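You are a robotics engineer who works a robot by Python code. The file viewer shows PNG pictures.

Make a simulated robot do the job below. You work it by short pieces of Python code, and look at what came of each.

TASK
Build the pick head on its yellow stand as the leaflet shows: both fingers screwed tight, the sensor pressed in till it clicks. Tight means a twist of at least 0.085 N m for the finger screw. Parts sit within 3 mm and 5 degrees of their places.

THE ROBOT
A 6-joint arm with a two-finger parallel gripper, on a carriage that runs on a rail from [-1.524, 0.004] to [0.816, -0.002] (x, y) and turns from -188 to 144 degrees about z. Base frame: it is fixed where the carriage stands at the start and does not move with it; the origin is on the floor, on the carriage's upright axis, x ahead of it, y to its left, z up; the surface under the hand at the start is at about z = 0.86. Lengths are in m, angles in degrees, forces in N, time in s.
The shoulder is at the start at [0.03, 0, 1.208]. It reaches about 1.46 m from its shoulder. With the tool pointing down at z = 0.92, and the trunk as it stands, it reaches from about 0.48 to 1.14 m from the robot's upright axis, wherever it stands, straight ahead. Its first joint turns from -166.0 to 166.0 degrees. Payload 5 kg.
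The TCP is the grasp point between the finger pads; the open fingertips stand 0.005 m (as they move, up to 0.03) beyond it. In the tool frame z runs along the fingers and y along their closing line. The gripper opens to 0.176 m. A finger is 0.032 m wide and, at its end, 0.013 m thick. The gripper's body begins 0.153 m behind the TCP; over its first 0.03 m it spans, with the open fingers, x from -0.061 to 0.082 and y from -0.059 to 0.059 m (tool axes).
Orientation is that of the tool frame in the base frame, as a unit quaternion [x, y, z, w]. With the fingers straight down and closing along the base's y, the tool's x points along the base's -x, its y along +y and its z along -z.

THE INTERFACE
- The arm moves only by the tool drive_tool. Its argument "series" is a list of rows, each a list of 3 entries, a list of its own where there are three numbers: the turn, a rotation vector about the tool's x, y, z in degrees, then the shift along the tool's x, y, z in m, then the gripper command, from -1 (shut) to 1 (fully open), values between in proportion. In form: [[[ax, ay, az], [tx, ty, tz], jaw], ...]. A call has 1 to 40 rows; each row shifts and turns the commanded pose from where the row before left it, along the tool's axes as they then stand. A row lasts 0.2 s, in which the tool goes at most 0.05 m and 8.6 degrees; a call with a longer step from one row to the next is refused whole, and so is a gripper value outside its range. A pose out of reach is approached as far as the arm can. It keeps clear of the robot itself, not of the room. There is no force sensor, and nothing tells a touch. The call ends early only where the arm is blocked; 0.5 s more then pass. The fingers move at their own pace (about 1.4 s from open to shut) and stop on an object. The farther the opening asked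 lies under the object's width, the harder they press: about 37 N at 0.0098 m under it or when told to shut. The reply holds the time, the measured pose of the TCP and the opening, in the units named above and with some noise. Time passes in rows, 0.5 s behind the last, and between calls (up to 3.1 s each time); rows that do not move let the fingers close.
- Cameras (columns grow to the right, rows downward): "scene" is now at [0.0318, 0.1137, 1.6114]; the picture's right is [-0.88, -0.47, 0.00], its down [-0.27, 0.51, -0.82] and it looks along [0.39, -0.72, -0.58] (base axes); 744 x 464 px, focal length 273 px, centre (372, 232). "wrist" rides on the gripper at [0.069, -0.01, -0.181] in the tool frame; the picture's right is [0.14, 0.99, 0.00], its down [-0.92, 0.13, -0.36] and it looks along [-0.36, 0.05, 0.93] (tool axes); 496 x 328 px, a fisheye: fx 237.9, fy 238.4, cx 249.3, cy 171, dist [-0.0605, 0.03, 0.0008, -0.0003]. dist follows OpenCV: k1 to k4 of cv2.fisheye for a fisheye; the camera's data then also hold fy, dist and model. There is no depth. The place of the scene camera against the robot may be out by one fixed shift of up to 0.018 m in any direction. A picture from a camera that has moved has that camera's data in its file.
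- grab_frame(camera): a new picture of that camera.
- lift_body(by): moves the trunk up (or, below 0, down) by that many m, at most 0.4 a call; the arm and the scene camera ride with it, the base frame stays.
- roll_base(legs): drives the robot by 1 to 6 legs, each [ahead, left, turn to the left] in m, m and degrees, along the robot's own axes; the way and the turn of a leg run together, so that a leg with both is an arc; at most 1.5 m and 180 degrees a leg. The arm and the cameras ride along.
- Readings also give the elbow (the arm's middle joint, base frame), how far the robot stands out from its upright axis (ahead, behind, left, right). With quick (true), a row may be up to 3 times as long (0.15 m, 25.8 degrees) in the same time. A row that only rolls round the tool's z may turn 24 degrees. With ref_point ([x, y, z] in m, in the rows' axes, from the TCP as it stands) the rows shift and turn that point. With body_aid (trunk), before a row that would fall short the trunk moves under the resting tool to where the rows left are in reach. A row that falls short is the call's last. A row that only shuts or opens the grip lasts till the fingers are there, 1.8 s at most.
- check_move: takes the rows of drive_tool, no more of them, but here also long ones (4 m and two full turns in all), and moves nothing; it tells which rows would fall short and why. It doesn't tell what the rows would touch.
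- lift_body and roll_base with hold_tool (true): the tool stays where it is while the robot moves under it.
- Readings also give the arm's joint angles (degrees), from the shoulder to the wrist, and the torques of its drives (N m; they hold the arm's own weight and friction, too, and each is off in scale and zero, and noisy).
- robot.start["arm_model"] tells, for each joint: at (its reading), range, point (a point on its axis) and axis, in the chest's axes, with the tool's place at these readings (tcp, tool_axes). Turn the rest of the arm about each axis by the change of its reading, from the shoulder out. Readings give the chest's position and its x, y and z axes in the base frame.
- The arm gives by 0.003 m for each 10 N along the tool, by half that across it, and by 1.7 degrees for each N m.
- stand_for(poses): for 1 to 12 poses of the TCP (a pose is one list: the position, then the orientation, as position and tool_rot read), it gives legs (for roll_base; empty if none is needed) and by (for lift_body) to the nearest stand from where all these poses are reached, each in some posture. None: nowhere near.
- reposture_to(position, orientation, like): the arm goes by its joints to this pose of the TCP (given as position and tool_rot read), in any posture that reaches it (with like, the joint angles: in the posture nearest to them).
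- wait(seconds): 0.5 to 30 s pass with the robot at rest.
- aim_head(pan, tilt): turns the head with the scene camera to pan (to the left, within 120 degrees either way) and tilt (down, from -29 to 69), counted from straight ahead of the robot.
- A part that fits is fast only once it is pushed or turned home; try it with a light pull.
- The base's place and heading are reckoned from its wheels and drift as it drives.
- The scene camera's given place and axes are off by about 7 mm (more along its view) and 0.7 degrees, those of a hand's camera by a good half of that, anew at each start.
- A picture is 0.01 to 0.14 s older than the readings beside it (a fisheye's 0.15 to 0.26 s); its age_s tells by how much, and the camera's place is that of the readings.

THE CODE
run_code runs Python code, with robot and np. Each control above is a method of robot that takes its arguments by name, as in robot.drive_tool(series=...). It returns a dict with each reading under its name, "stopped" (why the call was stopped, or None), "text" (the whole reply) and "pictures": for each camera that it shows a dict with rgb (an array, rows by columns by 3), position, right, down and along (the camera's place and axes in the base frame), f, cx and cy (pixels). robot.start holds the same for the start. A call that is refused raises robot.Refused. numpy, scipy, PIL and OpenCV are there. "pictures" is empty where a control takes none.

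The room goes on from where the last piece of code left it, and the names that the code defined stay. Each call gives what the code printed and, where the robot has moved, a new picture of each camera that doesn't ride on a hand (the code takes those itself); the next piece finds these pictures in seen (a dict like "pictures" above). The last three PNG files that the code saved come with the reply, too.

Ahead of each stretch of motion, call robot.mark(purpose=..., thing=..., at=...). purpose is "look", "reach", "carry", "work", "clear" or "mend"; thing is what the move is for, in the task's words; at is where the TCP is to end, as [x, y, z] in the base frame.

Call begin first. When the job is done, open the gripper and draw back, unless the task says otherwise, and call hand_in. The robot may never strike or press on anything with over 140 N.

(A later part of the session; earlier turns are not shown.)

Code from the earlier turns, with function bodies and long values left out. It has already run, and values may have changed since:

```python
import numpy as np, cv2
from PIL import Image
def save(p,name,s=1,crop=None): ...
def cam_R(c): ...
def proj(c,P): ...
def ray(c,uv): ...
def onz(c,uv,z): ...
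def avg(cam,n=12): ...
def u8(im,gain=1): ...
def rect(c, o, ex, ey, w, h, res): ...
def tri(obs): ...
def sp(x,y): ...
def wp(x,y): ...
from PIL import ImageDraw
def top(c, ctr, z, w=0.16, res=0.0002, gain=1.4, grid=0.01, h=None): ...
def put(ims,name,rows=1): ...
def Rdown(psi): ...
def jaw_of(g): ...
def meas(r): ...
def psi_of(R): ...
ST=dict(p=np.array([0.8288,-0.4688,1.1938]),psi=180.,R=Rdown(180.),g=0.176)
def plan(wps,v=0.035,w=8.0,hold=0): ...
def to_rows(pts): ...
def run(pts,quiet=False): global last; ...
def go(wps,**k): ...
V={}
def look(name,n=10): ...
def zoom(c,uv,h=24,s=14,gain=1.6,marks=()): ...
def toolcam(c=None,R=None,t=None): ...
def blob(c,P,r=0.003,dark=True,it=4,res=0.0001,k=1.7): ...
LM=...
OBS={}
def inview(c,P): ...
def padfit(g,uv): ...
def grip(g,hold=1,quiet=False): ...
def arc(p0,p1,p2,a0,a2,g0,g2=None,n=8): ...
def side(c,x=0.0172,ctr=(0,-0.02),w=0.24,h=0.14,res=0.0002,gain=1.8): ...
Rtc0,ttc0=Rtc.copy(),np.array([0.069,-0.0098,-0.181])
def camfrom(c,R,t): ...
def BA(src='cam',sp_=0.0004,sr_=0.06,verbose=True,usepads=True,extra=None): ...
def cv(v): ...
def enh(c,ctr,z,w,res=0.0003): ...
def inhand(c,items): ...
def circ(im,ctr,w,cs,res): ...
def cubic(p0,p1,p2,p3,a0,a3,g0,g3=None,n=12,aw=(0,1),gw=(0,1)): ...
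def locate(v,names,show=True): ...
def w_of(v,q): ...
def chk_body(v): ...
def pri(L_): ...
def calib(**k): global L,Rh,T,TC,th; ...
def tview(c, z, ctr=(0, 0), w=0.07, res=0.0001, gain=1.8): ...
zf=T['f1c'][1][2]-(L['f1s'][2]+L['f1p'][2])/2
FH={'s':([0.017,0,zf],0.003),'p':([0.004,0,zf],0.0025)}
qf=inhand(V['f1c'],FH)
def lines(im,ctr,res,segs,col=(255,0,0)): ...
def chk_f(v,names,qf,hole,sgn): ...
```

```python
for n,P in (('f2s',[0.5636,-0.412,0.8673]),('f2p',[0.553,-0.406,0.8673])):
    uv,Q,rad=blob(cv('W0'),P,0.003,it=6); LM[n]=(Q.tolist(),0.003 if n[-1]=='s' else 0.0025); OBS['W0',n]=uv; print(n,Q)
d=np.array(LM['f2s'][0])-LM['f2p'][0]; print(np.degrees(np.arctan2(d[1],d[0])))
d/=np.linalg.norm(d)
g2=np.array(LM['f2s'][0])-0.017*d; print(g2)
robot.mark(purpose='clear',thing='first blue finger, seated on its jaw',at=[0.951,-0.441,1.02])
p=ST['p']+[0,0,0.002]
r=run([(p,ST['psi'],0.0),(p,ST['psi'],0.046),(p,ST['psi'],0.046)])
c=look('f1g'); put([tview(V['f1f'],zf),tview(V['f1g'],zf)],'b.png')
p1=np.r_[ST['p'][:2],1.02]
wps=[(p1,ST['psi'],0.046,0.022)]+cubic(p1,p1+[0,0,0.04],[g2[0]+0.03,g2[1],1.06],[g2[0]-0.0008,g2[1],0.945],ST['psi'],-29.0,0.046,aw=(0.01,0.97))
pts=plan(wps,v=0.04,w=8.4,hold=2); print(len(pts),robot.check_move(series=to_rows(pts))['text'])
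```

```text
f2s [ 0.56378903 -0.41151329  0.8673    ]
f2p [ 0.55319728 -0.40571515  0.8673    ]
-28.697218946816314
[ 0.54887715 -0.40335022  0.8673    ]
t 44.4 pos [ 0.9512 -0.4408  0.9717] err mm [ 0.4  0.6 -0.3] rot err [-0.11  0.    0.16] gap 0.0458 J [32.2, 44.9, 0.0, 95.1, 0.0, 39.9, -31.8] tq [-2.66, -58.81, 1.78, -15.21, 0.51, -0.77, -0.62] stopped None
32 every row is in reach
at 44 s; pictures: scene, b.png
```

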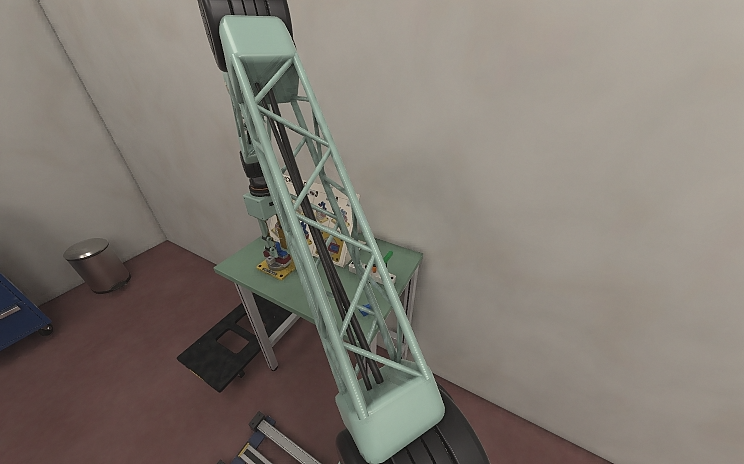

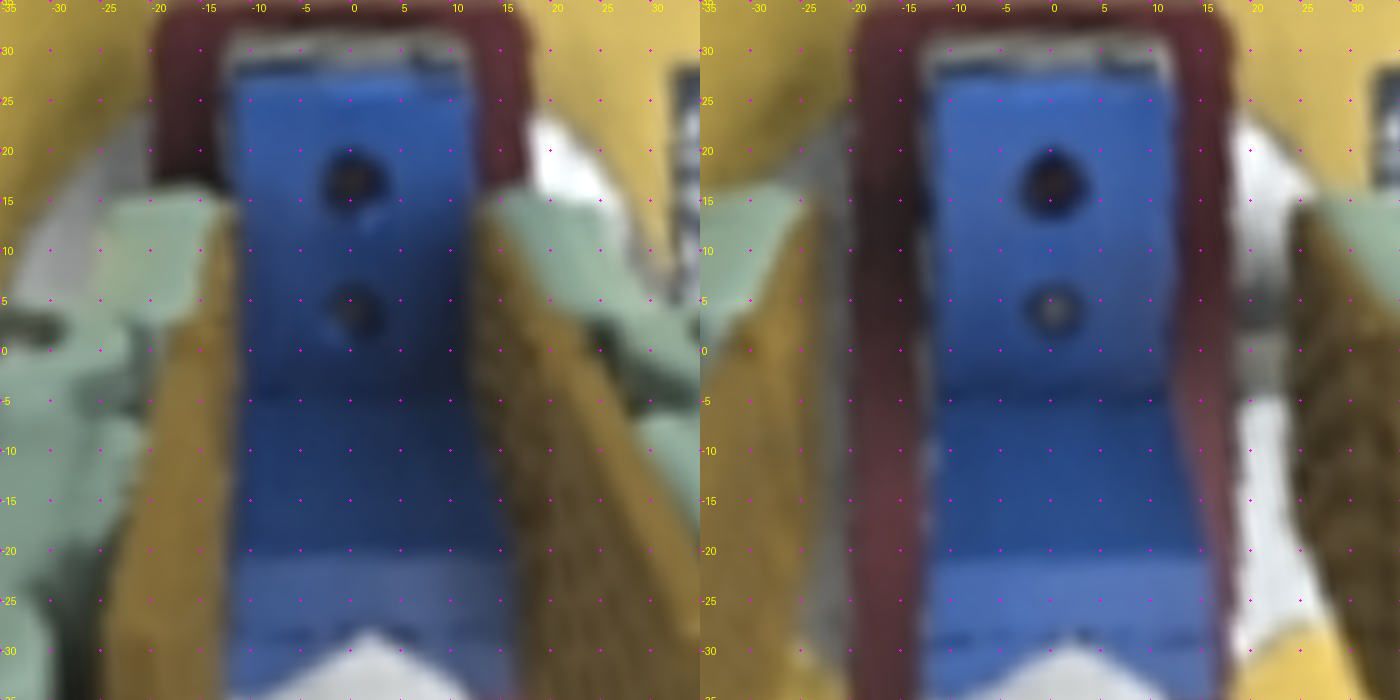

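```python
robot.mark(purpose='reach',thing='second blue finger',at=[0.549,-0.4035,0.897])
r=run(pts)
c=look('f2'); save(u8(c['rgb'],1.4),'w.png',3)
locate('f2',['t1','t2','t3','t5'])
for n in ('f2s','f2p'):
    uv,Q,rad=blob(cv('f2'),LM[n][0],LM[n][1],it=6); OBS['f2',n]=uv; print(n,Q)
put([top(cv('f2'),[0.555,-0.407],0.8673,0.07,0.0001,gain=1.8)],'a.png')
```

```text
t 51.0 pos [ 0.5487 -0.4045  0.9455] err mm [ 0.6 -1.1  0.5] rot err [ 0.08 -0.14  0.4 ] gap 0.0458 J [53.7, 31.8, 0.0, 138.9, 0.6, 9.3, 154.3] tq [-1.79, -40.52, 1.14, -3.36, 0.4, -0.76, -0.48] stopped None
   t1 [233.2  14. ] [-0.84 -1.44  0.  ] 1.5
   t2 [247.9  83.3] [ 0.11 -1.84  0.  ] 1.42
   t3 [257.1  27.3] [-0.86 -1.61  0.  ] 1.37
   t5 [245.7  49.3] [-0.55 -1.65  0.  ] 1.31
f2s [ 0.56362596 -0.41242709  0.8673    ]
f2p [ 0.55263241 -0.40639437  0.8673    ]
at 51 s; pictures: scene, w.png, a.png
```

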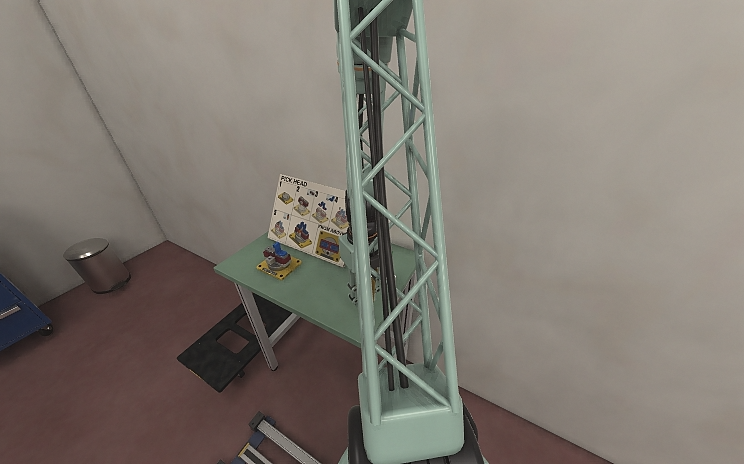

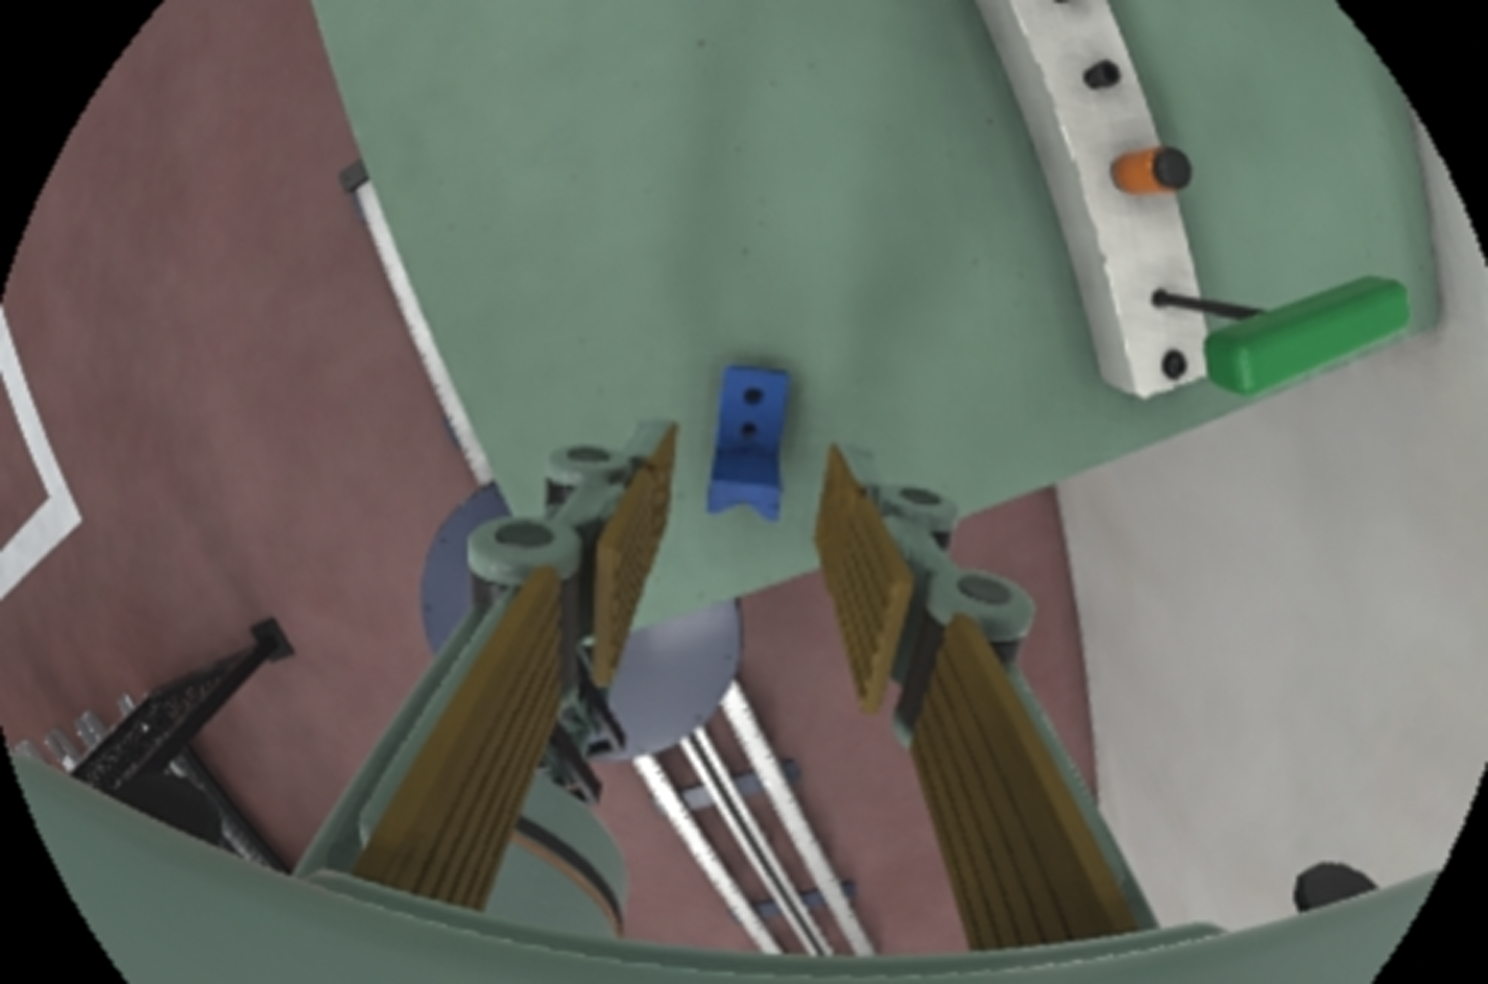

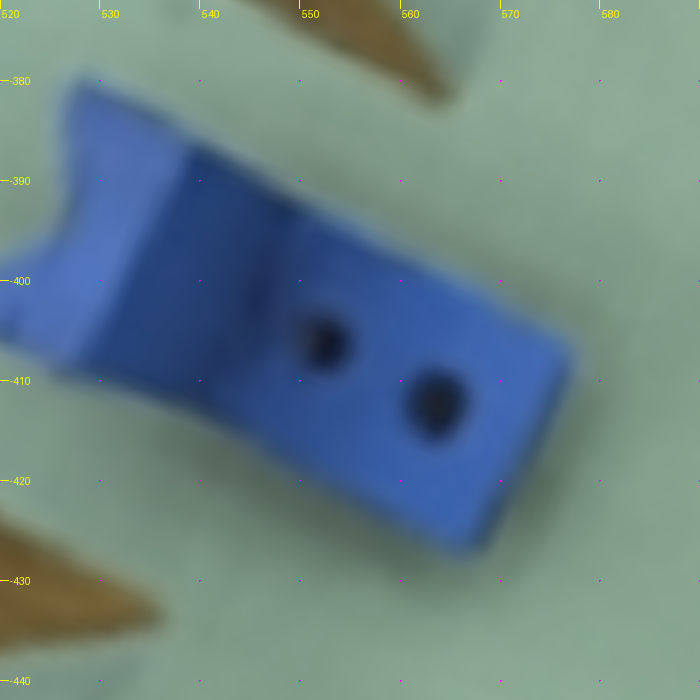

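```python
pts=plan([(np.r_[ST['p'][:2],0.8965],-29.0,0.046)],v=0.02,hold=1)
print(robot.check_move(series=to_rows(pts))['text'])
r=run(pts)
c=look('f2b'); q=inhand(c,FH)
if abs(q['s'][1])<0.003 and abs(q['s'][0]-0.017)<0.003:
    r=grip(0.0,hold=2)
    c=look('f2c'); q=inhand(c,FH)
    put([tview(V['f1c'],zf),tview(V['f2c'],zf)],'b.png')
save(u8(c['rgb'],1.4),'w.png',3)
```

```text
every row is in reach
t 52.3 pos [ 0.5485 -0.4042  0.8973] err mm [ 0.4 -0.8  0.8] rot err [ 0.11 -0.03  0.51] gap 0.0458 J [53.7, 37.3, 0.0, 139.4, 1.3, 3.4, 153.7] tq [-1.63, -43.14, 2.03, -1.99, 0.34, -1.12, -0.65] stopped None
   s [250.89 142.59] [16.38  0.15 30.38] 3.14
   p [249.08 156.24] [ 3.38  0.17 30.38] 2.72
t 53.7 pos [ 0.5485 -0.4042  0.897 ] err mm [ 0.4 -0.8  0.5] rot err [ 0.11 -0.03  0.29] gap 0.0239 J [53.7, 37.3, 0.0, 139.4, 1.4, 3.3, 153.8] tq [-1.46, -43.26, 2.33, 1.57, 0.61, -0.75, -0.6] stopped None
   s [250.73 141.82] [17.07 -0.09 30.38] 2.88
   p [249.17 155.64] [ 3.96  0.19 30.38] 2.45
at 54 s; pictures: scene, b.png, w.png
```

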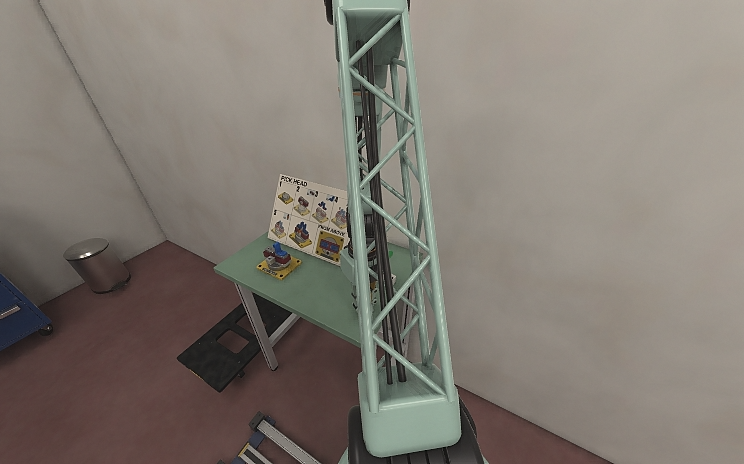

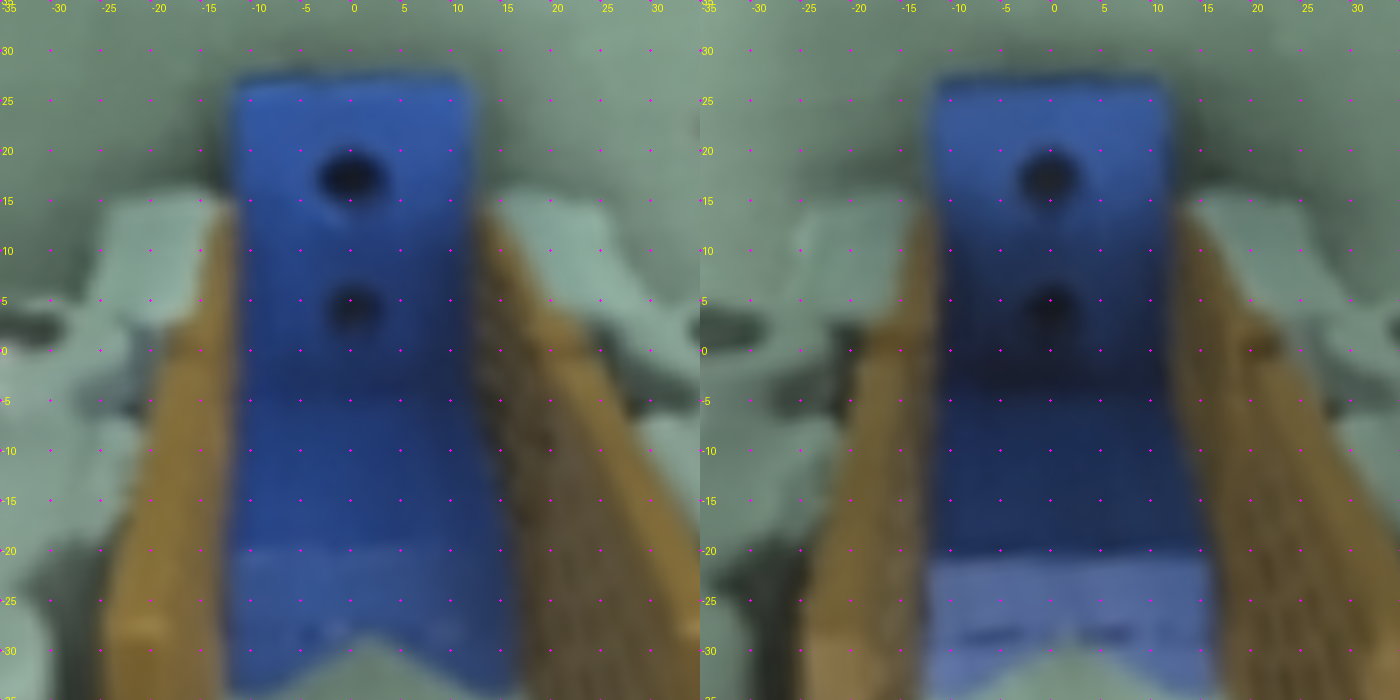

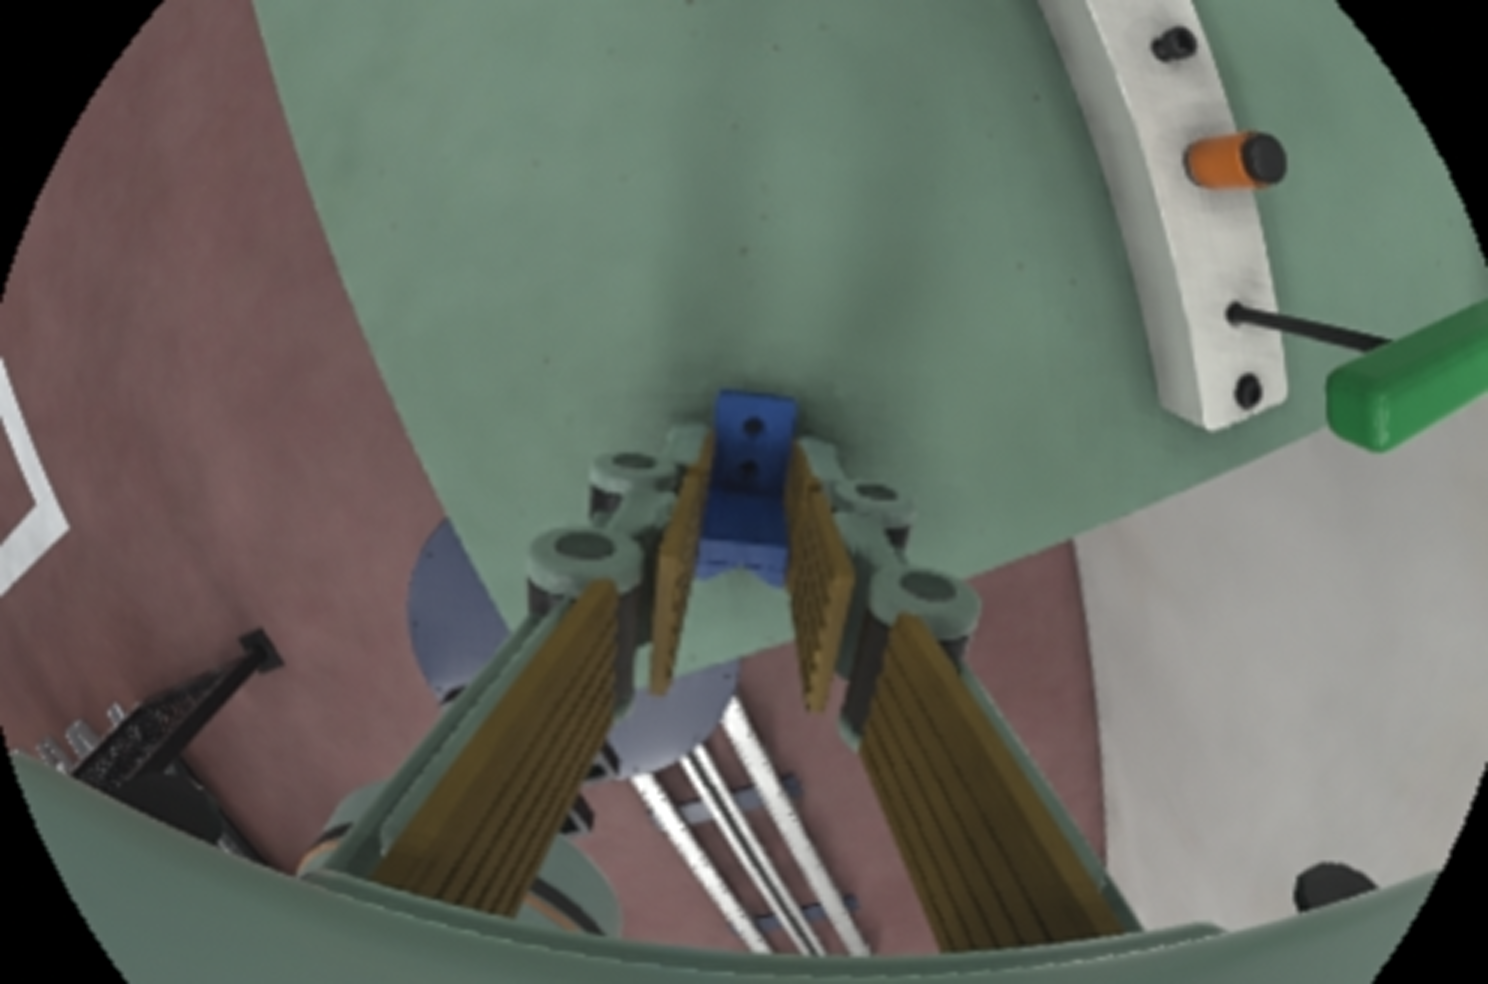

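```python
qf2=q
LM['r0']=([0.528,-0.571,0.89],0.0045)
for v in ('f2','f2c','W0'):
    uv,Q,rad=blob(cv(v),LM['r0'][0],0.0045,it=8); OBS[v,'r0']=uv; print(v,Q,rad)
locate('f2c',['t2','t3','t5'])
robot.mark(purpose='carry',thing='second blue finger onto the far jaw of the body',at=[0.997,-0.4411,0.9735])
p0=ST['p']+[0,0,0.02]; p3=np.array([0.9962,-0.4411,1.02])
wps=[(p0,ST['psi'],0.0,0.02)]+cubic(p0,p0+[0,0,0.12],p3+[-0.01,0,0.075],p3,ST['psi'],-0.6,0.0,n=20)+[([0.9962,-0.4411,0.984],-0.6,0.0,0.018)]
print(np.array([w[0] for w in wps]).round(3)[-9:])
r=go(wps,v=0.035,hold=2)
c=look('f2d'); save(u8(c['rgb'],1.4),'w.png',3)
locate('f2d',['s2','s3'])
```

```text
f2 [ 0.52759333 -0.56977992  0.89      ] 0.005844295854746726
f2c [ 0.52726195 -0.56934618  0.89      ] 0.005999786522780136
W0 [ 0.5292772  -0.56878262  0.89      ] 0.005438341013846856
   t2 [247.4  83.2] [-0.41 -1.57  0.  ] 1.37
   t3 [258.2  15.5] [-1.45 -1.07  0.  ] 1.18
   t5 [244.5  41.8] [-1.09 -1.32  0.  ] 1.24
[[ 0.866 -0.43   1.053]
 [ 0.895 -0.433  1.053]
 [ 0.922 -0.435  1.052]
 [ 0.946 -0.437  1.05 ]
 [ 0.966 -0.439  1.045]
 [ 0.981 -0.44   1.039]
 [ 0.992 -0.441  1.03 ]
 [ 0.996 -0.441  1.02 ]
 [ 0.996 -0.441  0.984]]
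t 58.2 pos [ 0.9989 -0.4402  0.9844] err mm [2.7 0.9 0.4] rot err [-0.23 -0.11  0.49] gap 0.0239 J [30.5, 46.7, 0.0, 88.6, 0.0, 44.6, 149.8] tq [-1.67, -60.97, 2.54, -15.72, 0.53, -0.82, -0.44] stopped None
   s2 [214.7 108. ] [ 1.14 -0.55  0.  ] 5.69
   s3 [291.2 118. ] [ 1.44 -0.75  0.  ] 5.76
at 58 s; pictures: scene, w.png
```

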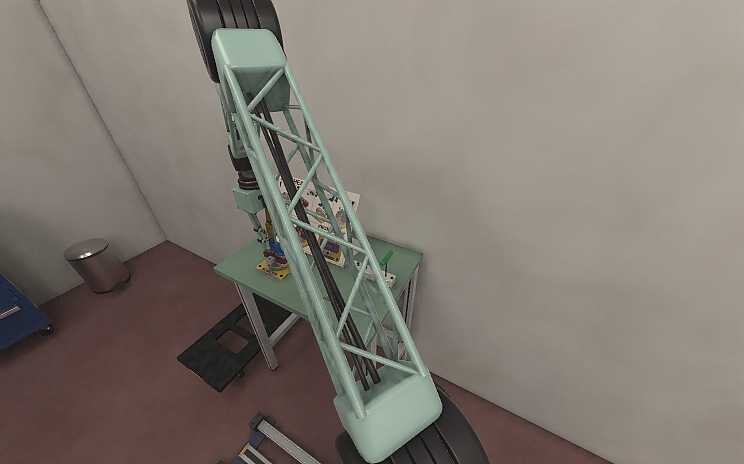

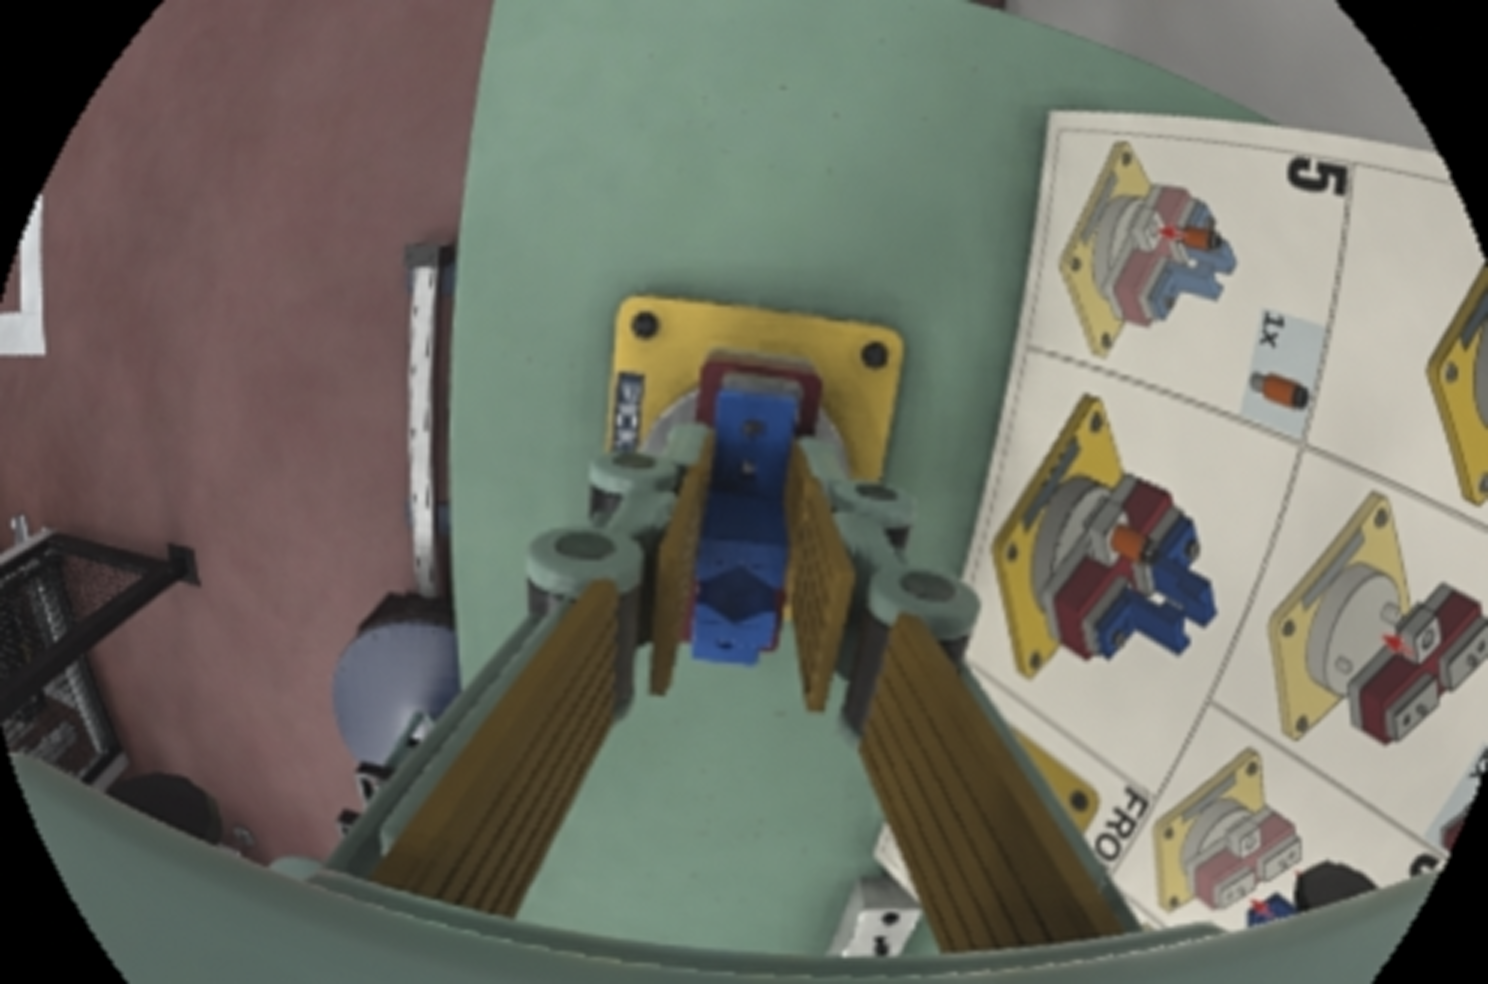

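```python
calib(verbose=False)
def chk_f(v,names,qf,hole,sgn,new=True):
    if new: c=look(v)
    locate(v,names,False); calib(verbose=False)
    ax=(L['pB']-L['pA']); ax[2]=0; ax/=np.linalg.norm(ax)
    print('screw hole off',((w_of(v,qf['s'])-L[hole])*1000).round(2),'pin off',((w_of(v,qf['p'])-L[hole]-sgn*0.013*ax)*1000).round(2),'psi',round(psi_of(T[v][0]),2),'body',np.degrees(np.arctan2(ax[1],ax[0])).round(2),'tcp',(T[v][1]*1000).round(1))
qf2=inhand(V['f2c'],FH)
chk_f('f2d',['s2','s3'],qf2,'pB',-1,False); print(th, {n:(L[n]*1000).round(1) for n in ('pA','pB','pS','s1','s2','s3','s4','r0','r1')})
put([tview(V[v],T[v][1][2]-0.9357,ctr=(0.015,0),w=0.06) for v in ('f1f','f1e','f2d')],'b.png')
```

```text
s [250.73 141.82] [17.04 -0.38 30.38] 2.89
   p [249.17 155.64] [ 3.9  -0.08 30.38] 2.45
screw hole off [ 0.91  1.82 17.8 ] pin off [ 0.77  1.47 17.78] psi -0.13 body -0.37 tcp [ 998.1 -439.8  984.3]
[ 0.06849688 -0.00815486 -0.17821005] {'pA': array([ 934.5, -440.9,  935.5]), 'pB': array([1014.2, -441.4,  936.2]), 'pS': array([ 974.6, -406. ,  924.1]), 's1': array([ 916.6, -392.8,  870.2]), 's2': array([1032.5, -393.3,  870.4]), 's3': array([1032.1, -489.1,  870.3]), 's4': array([ 916.4, -488.8,  870.2]), 'r0': array([ 528.3, -569.3,  890.6]), 'r1': array([ 700.1, -569.8,  891. ])}
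at 58 s; pictures: b.png
```

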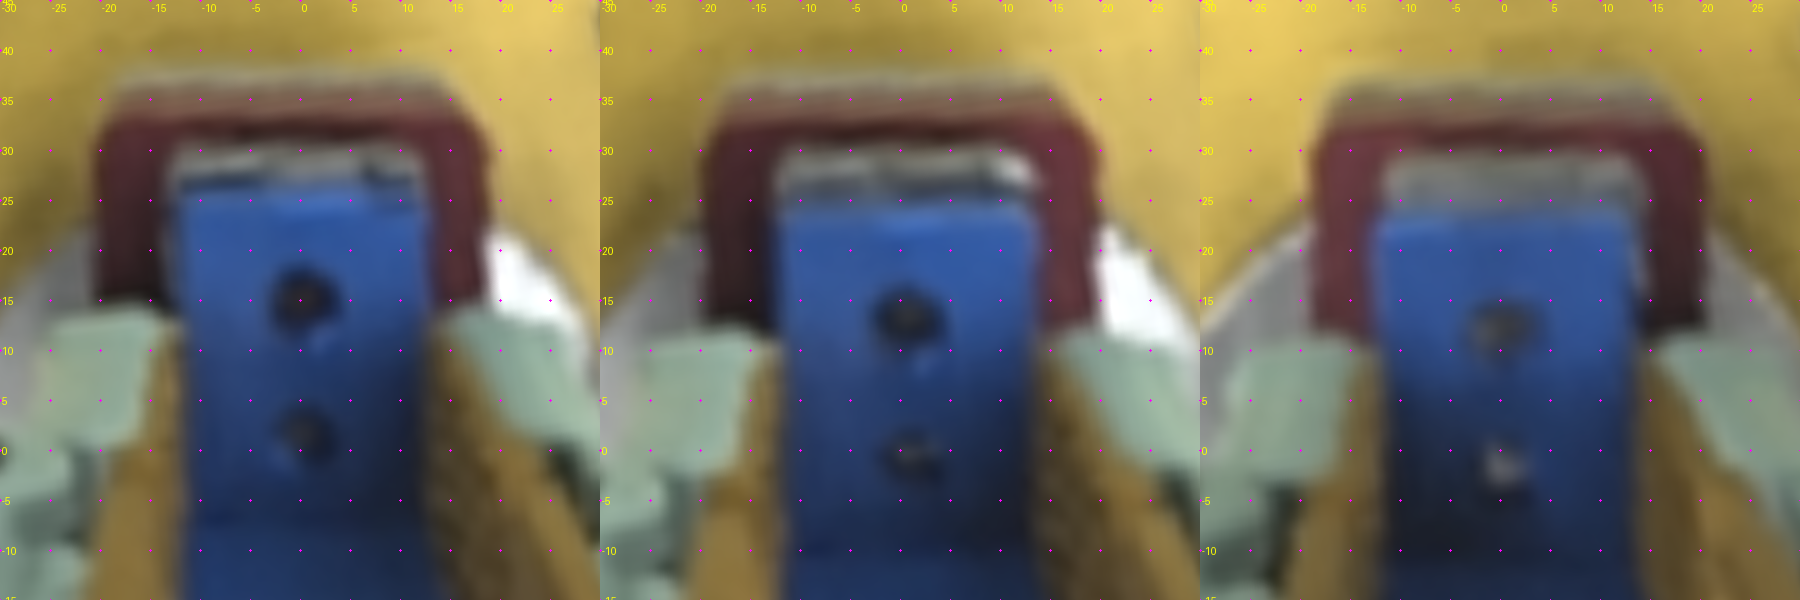

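```python
r=go([(ST['p']+[-0.0008,-0.0014,-0.0025],ST['psi']-0.3,0.0)],v=0.01,hold=2)
chk_f('f2e',['s2','s3'],qf2,'pB',-1)
put([tview(V[v],T[v][1][2]-0.9357,ctr=(0.015,0),w=0.06) for v in ('f1f','f1e','f2e')],'b.png')
```

```text
t 58.9 pos [ 0.998  -0.4411  0.9821] err mm [2.6 1.4 0.6] rot err [0.   0.   0.21] gap 0.0239 J [30.7, 46.9, 0.0, 88.7, 0.0, 44.4, 150.1] tq [-2.54, -62.41, 1.32, -17.01, 0.4, -0.96, -0.57] stopped None
screw hole off [-0.54 -0.19 15.41] pin off [-0.69 -0.41 15.41] psi -0.69 body -0.35 tcp [ 996.8 -441.7  982. ]
at 59 s; pictures: scene, b.png
```

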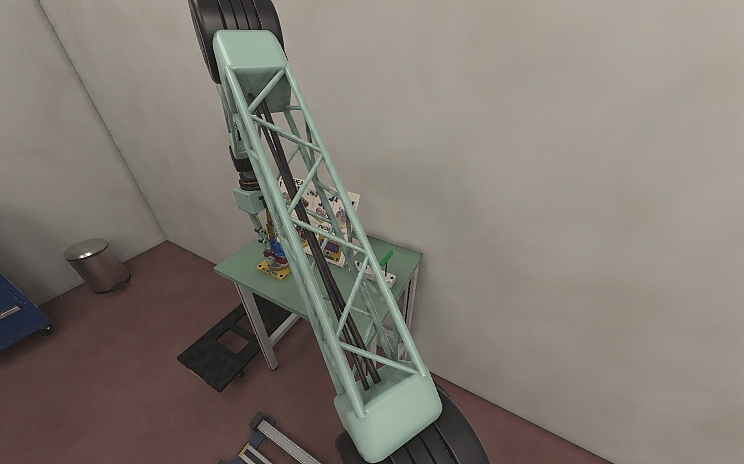

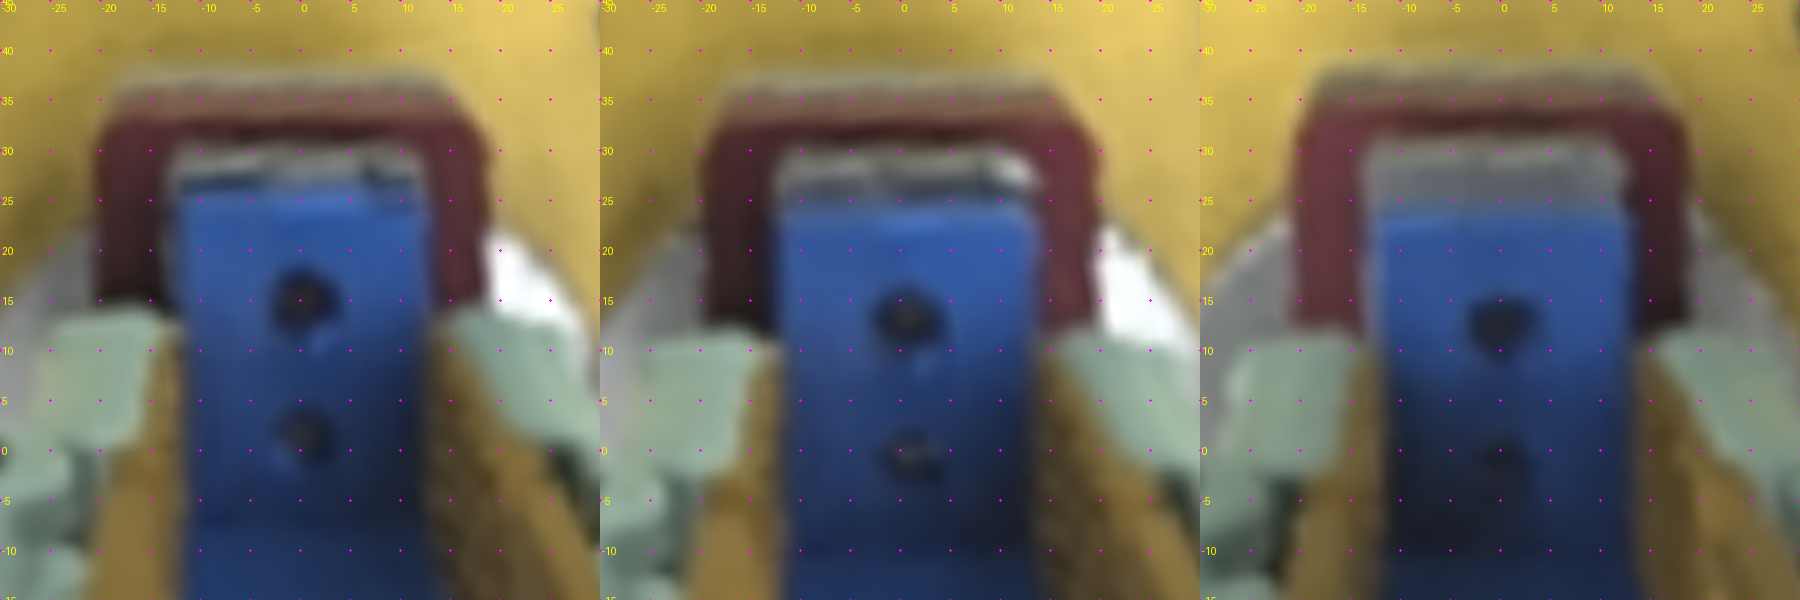

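```python
robot.mark(purpose='work',thing='seat the second blue finger on its pin',at=[0.997,-0.4413,0.9735])
r=go([(ST['p']+[0.0005,0.0003,-0.0015],ST['psi']+0.15,0.0),(ST['p']+[0.0005,0.0003,-0.0112],ST['psi']+0.15,0.0)],v=0.003,hold=2)
chk_f('f2f',['s2','s3'],qf2,'pB',-1)
put([tview(V[v],zf,ctr=(0.005,0),w=0.07) for v in ('f1f','f2f')],'b.png')
```

```text
t 60.6 pos [ 0.9979 -0.441   0.9729] err mm [2.  1.2 2.6] rot err [0.   0.   0.06] gap 0.0239 J [30.6, 47.5, 0.0, 88.7, 0.1, 43.9, 150.1] tq [-1.6, -58.39, 0.31, -14.75, 0.52, -1.16, -0.37] stopped None
screw hole off [0.47 0.29 6.47] pin off [0.33 0.06 6.47] psi -0.69 body -0.35 tcp [ 997.8 -441.2  973.1]
at 61 s; pictures: scene, b.png
```

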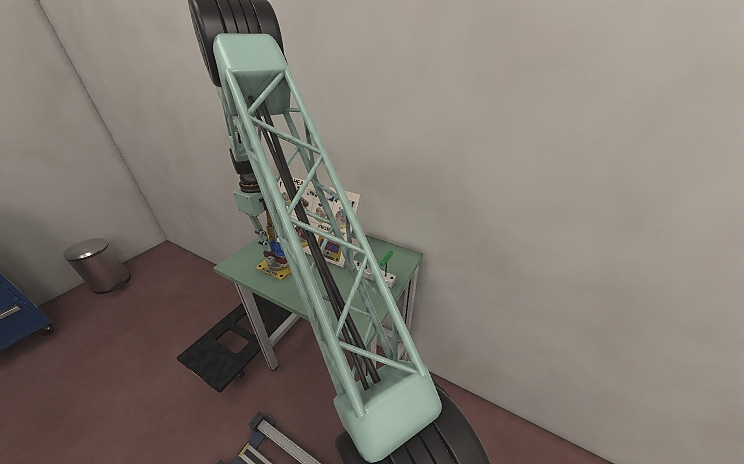

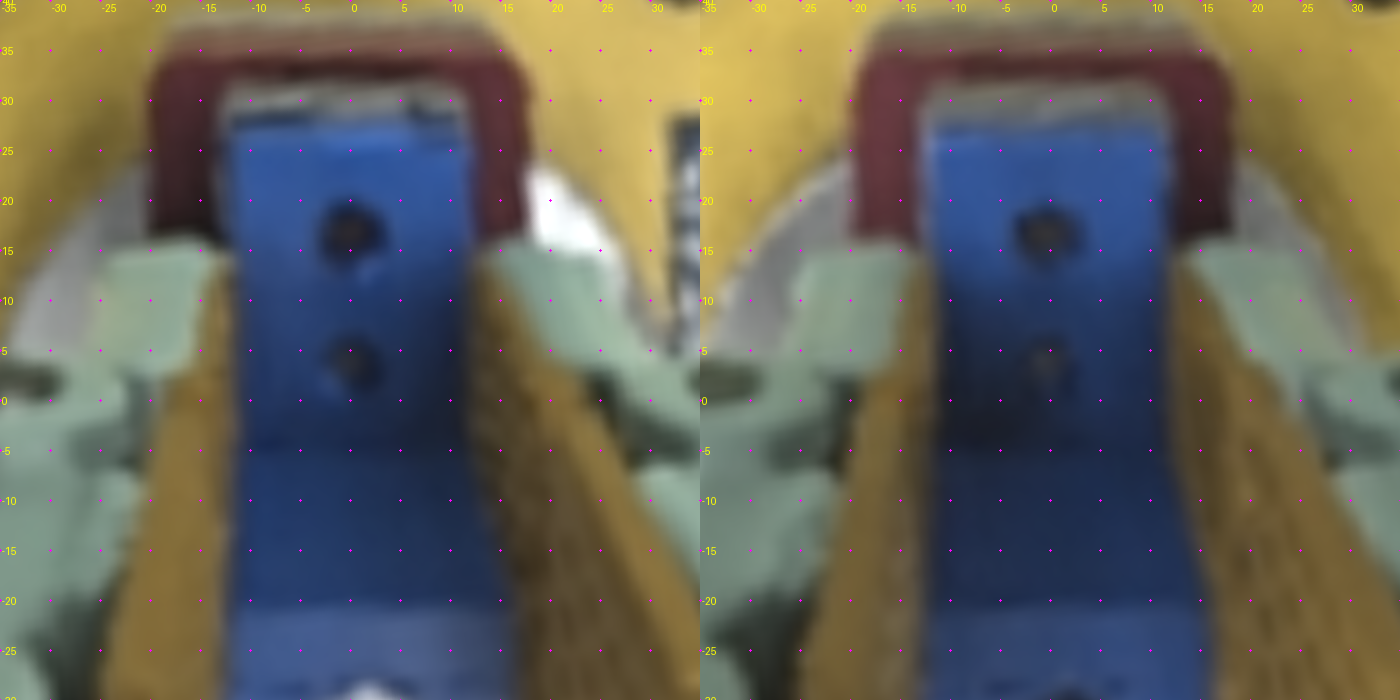

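```python
robot.mark(purpose='clear',thing='second blue finger, seated on its jaw',at=[0.997,-0.441,1.02])
p=ST['p']+[0,0,0.002]
r=run([(p,ST['psi'],0.0),(p,ST['psi'],0.04),(p,ST['psi'],0.04)])
c=look('f2g'); put([tview(V[v],zf,ctr=(0.005,0),w=0.07) for v in ('f1g','f2g')],'b.png')
def vplane(c,P,w=0.03,h=0.04,res=0.00008,gain=2.2):
    """vertical plane through P facing the camera"""
    d=np.array(P)-c['position']; d[2]=0; d/=np.linalg.norm(d); ex=np.array([d[1],-d[0],0])
    im=Image.fromarray(u8(rect(c,P,ex,[0,0,-1],w,h,res),gain)); dr=ImageDraw.Draw(im); nx,ny=im.size
    for z in np.arange(np.ceil((P[2]-h/2)/0.005),np.floor((P[2]+h/2)/0.005)+1)*0.005:
        v=-(z-P[2])/res+ny/2; dr.text((2,v-5),'%d'%round(z*1000),fill=(255,255,0))
        for a in np.arange(-10,11)*0.005: u=a/res+nx/2; dr.ellipse([u-1,v-1,u+1,v+1],fill=(255,0,255))
    return np.array(im)
ims=[]
for P,vs in (([0.6735,-0.5695,0.898],('b3','b7','f1b','b4','b8')),([0.638,-0.5695,0.898],('b3','f2c','f1b','b4','f2'))):
    ims+=[vplane(cv(v),P) for v in vs]
put(ims,'a.png',2)
put([top(cv(v),[0.64,-0.57],0.902,0.16,0.00016,h=0.04,gain=2) for v in ('W0','W1','b1','b3','b5','f2c')],'c.png',6)
```

```text
t 61.7 pos [ 0.9979 -0.441   0.9728] err mm [2.  1.2 0.5] rot err [0.   0.   0.06] gap 0.0393 J [30.6, 47.4, 0.0, 88.7, 0.1, 43.8, 150.1] tq [-0.42, -61.75, 3.17, -15.24, 0.35, -1.0, -0.56] stopped None
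at 62 s; pictures: scene, b.png, a.png, c.png
```

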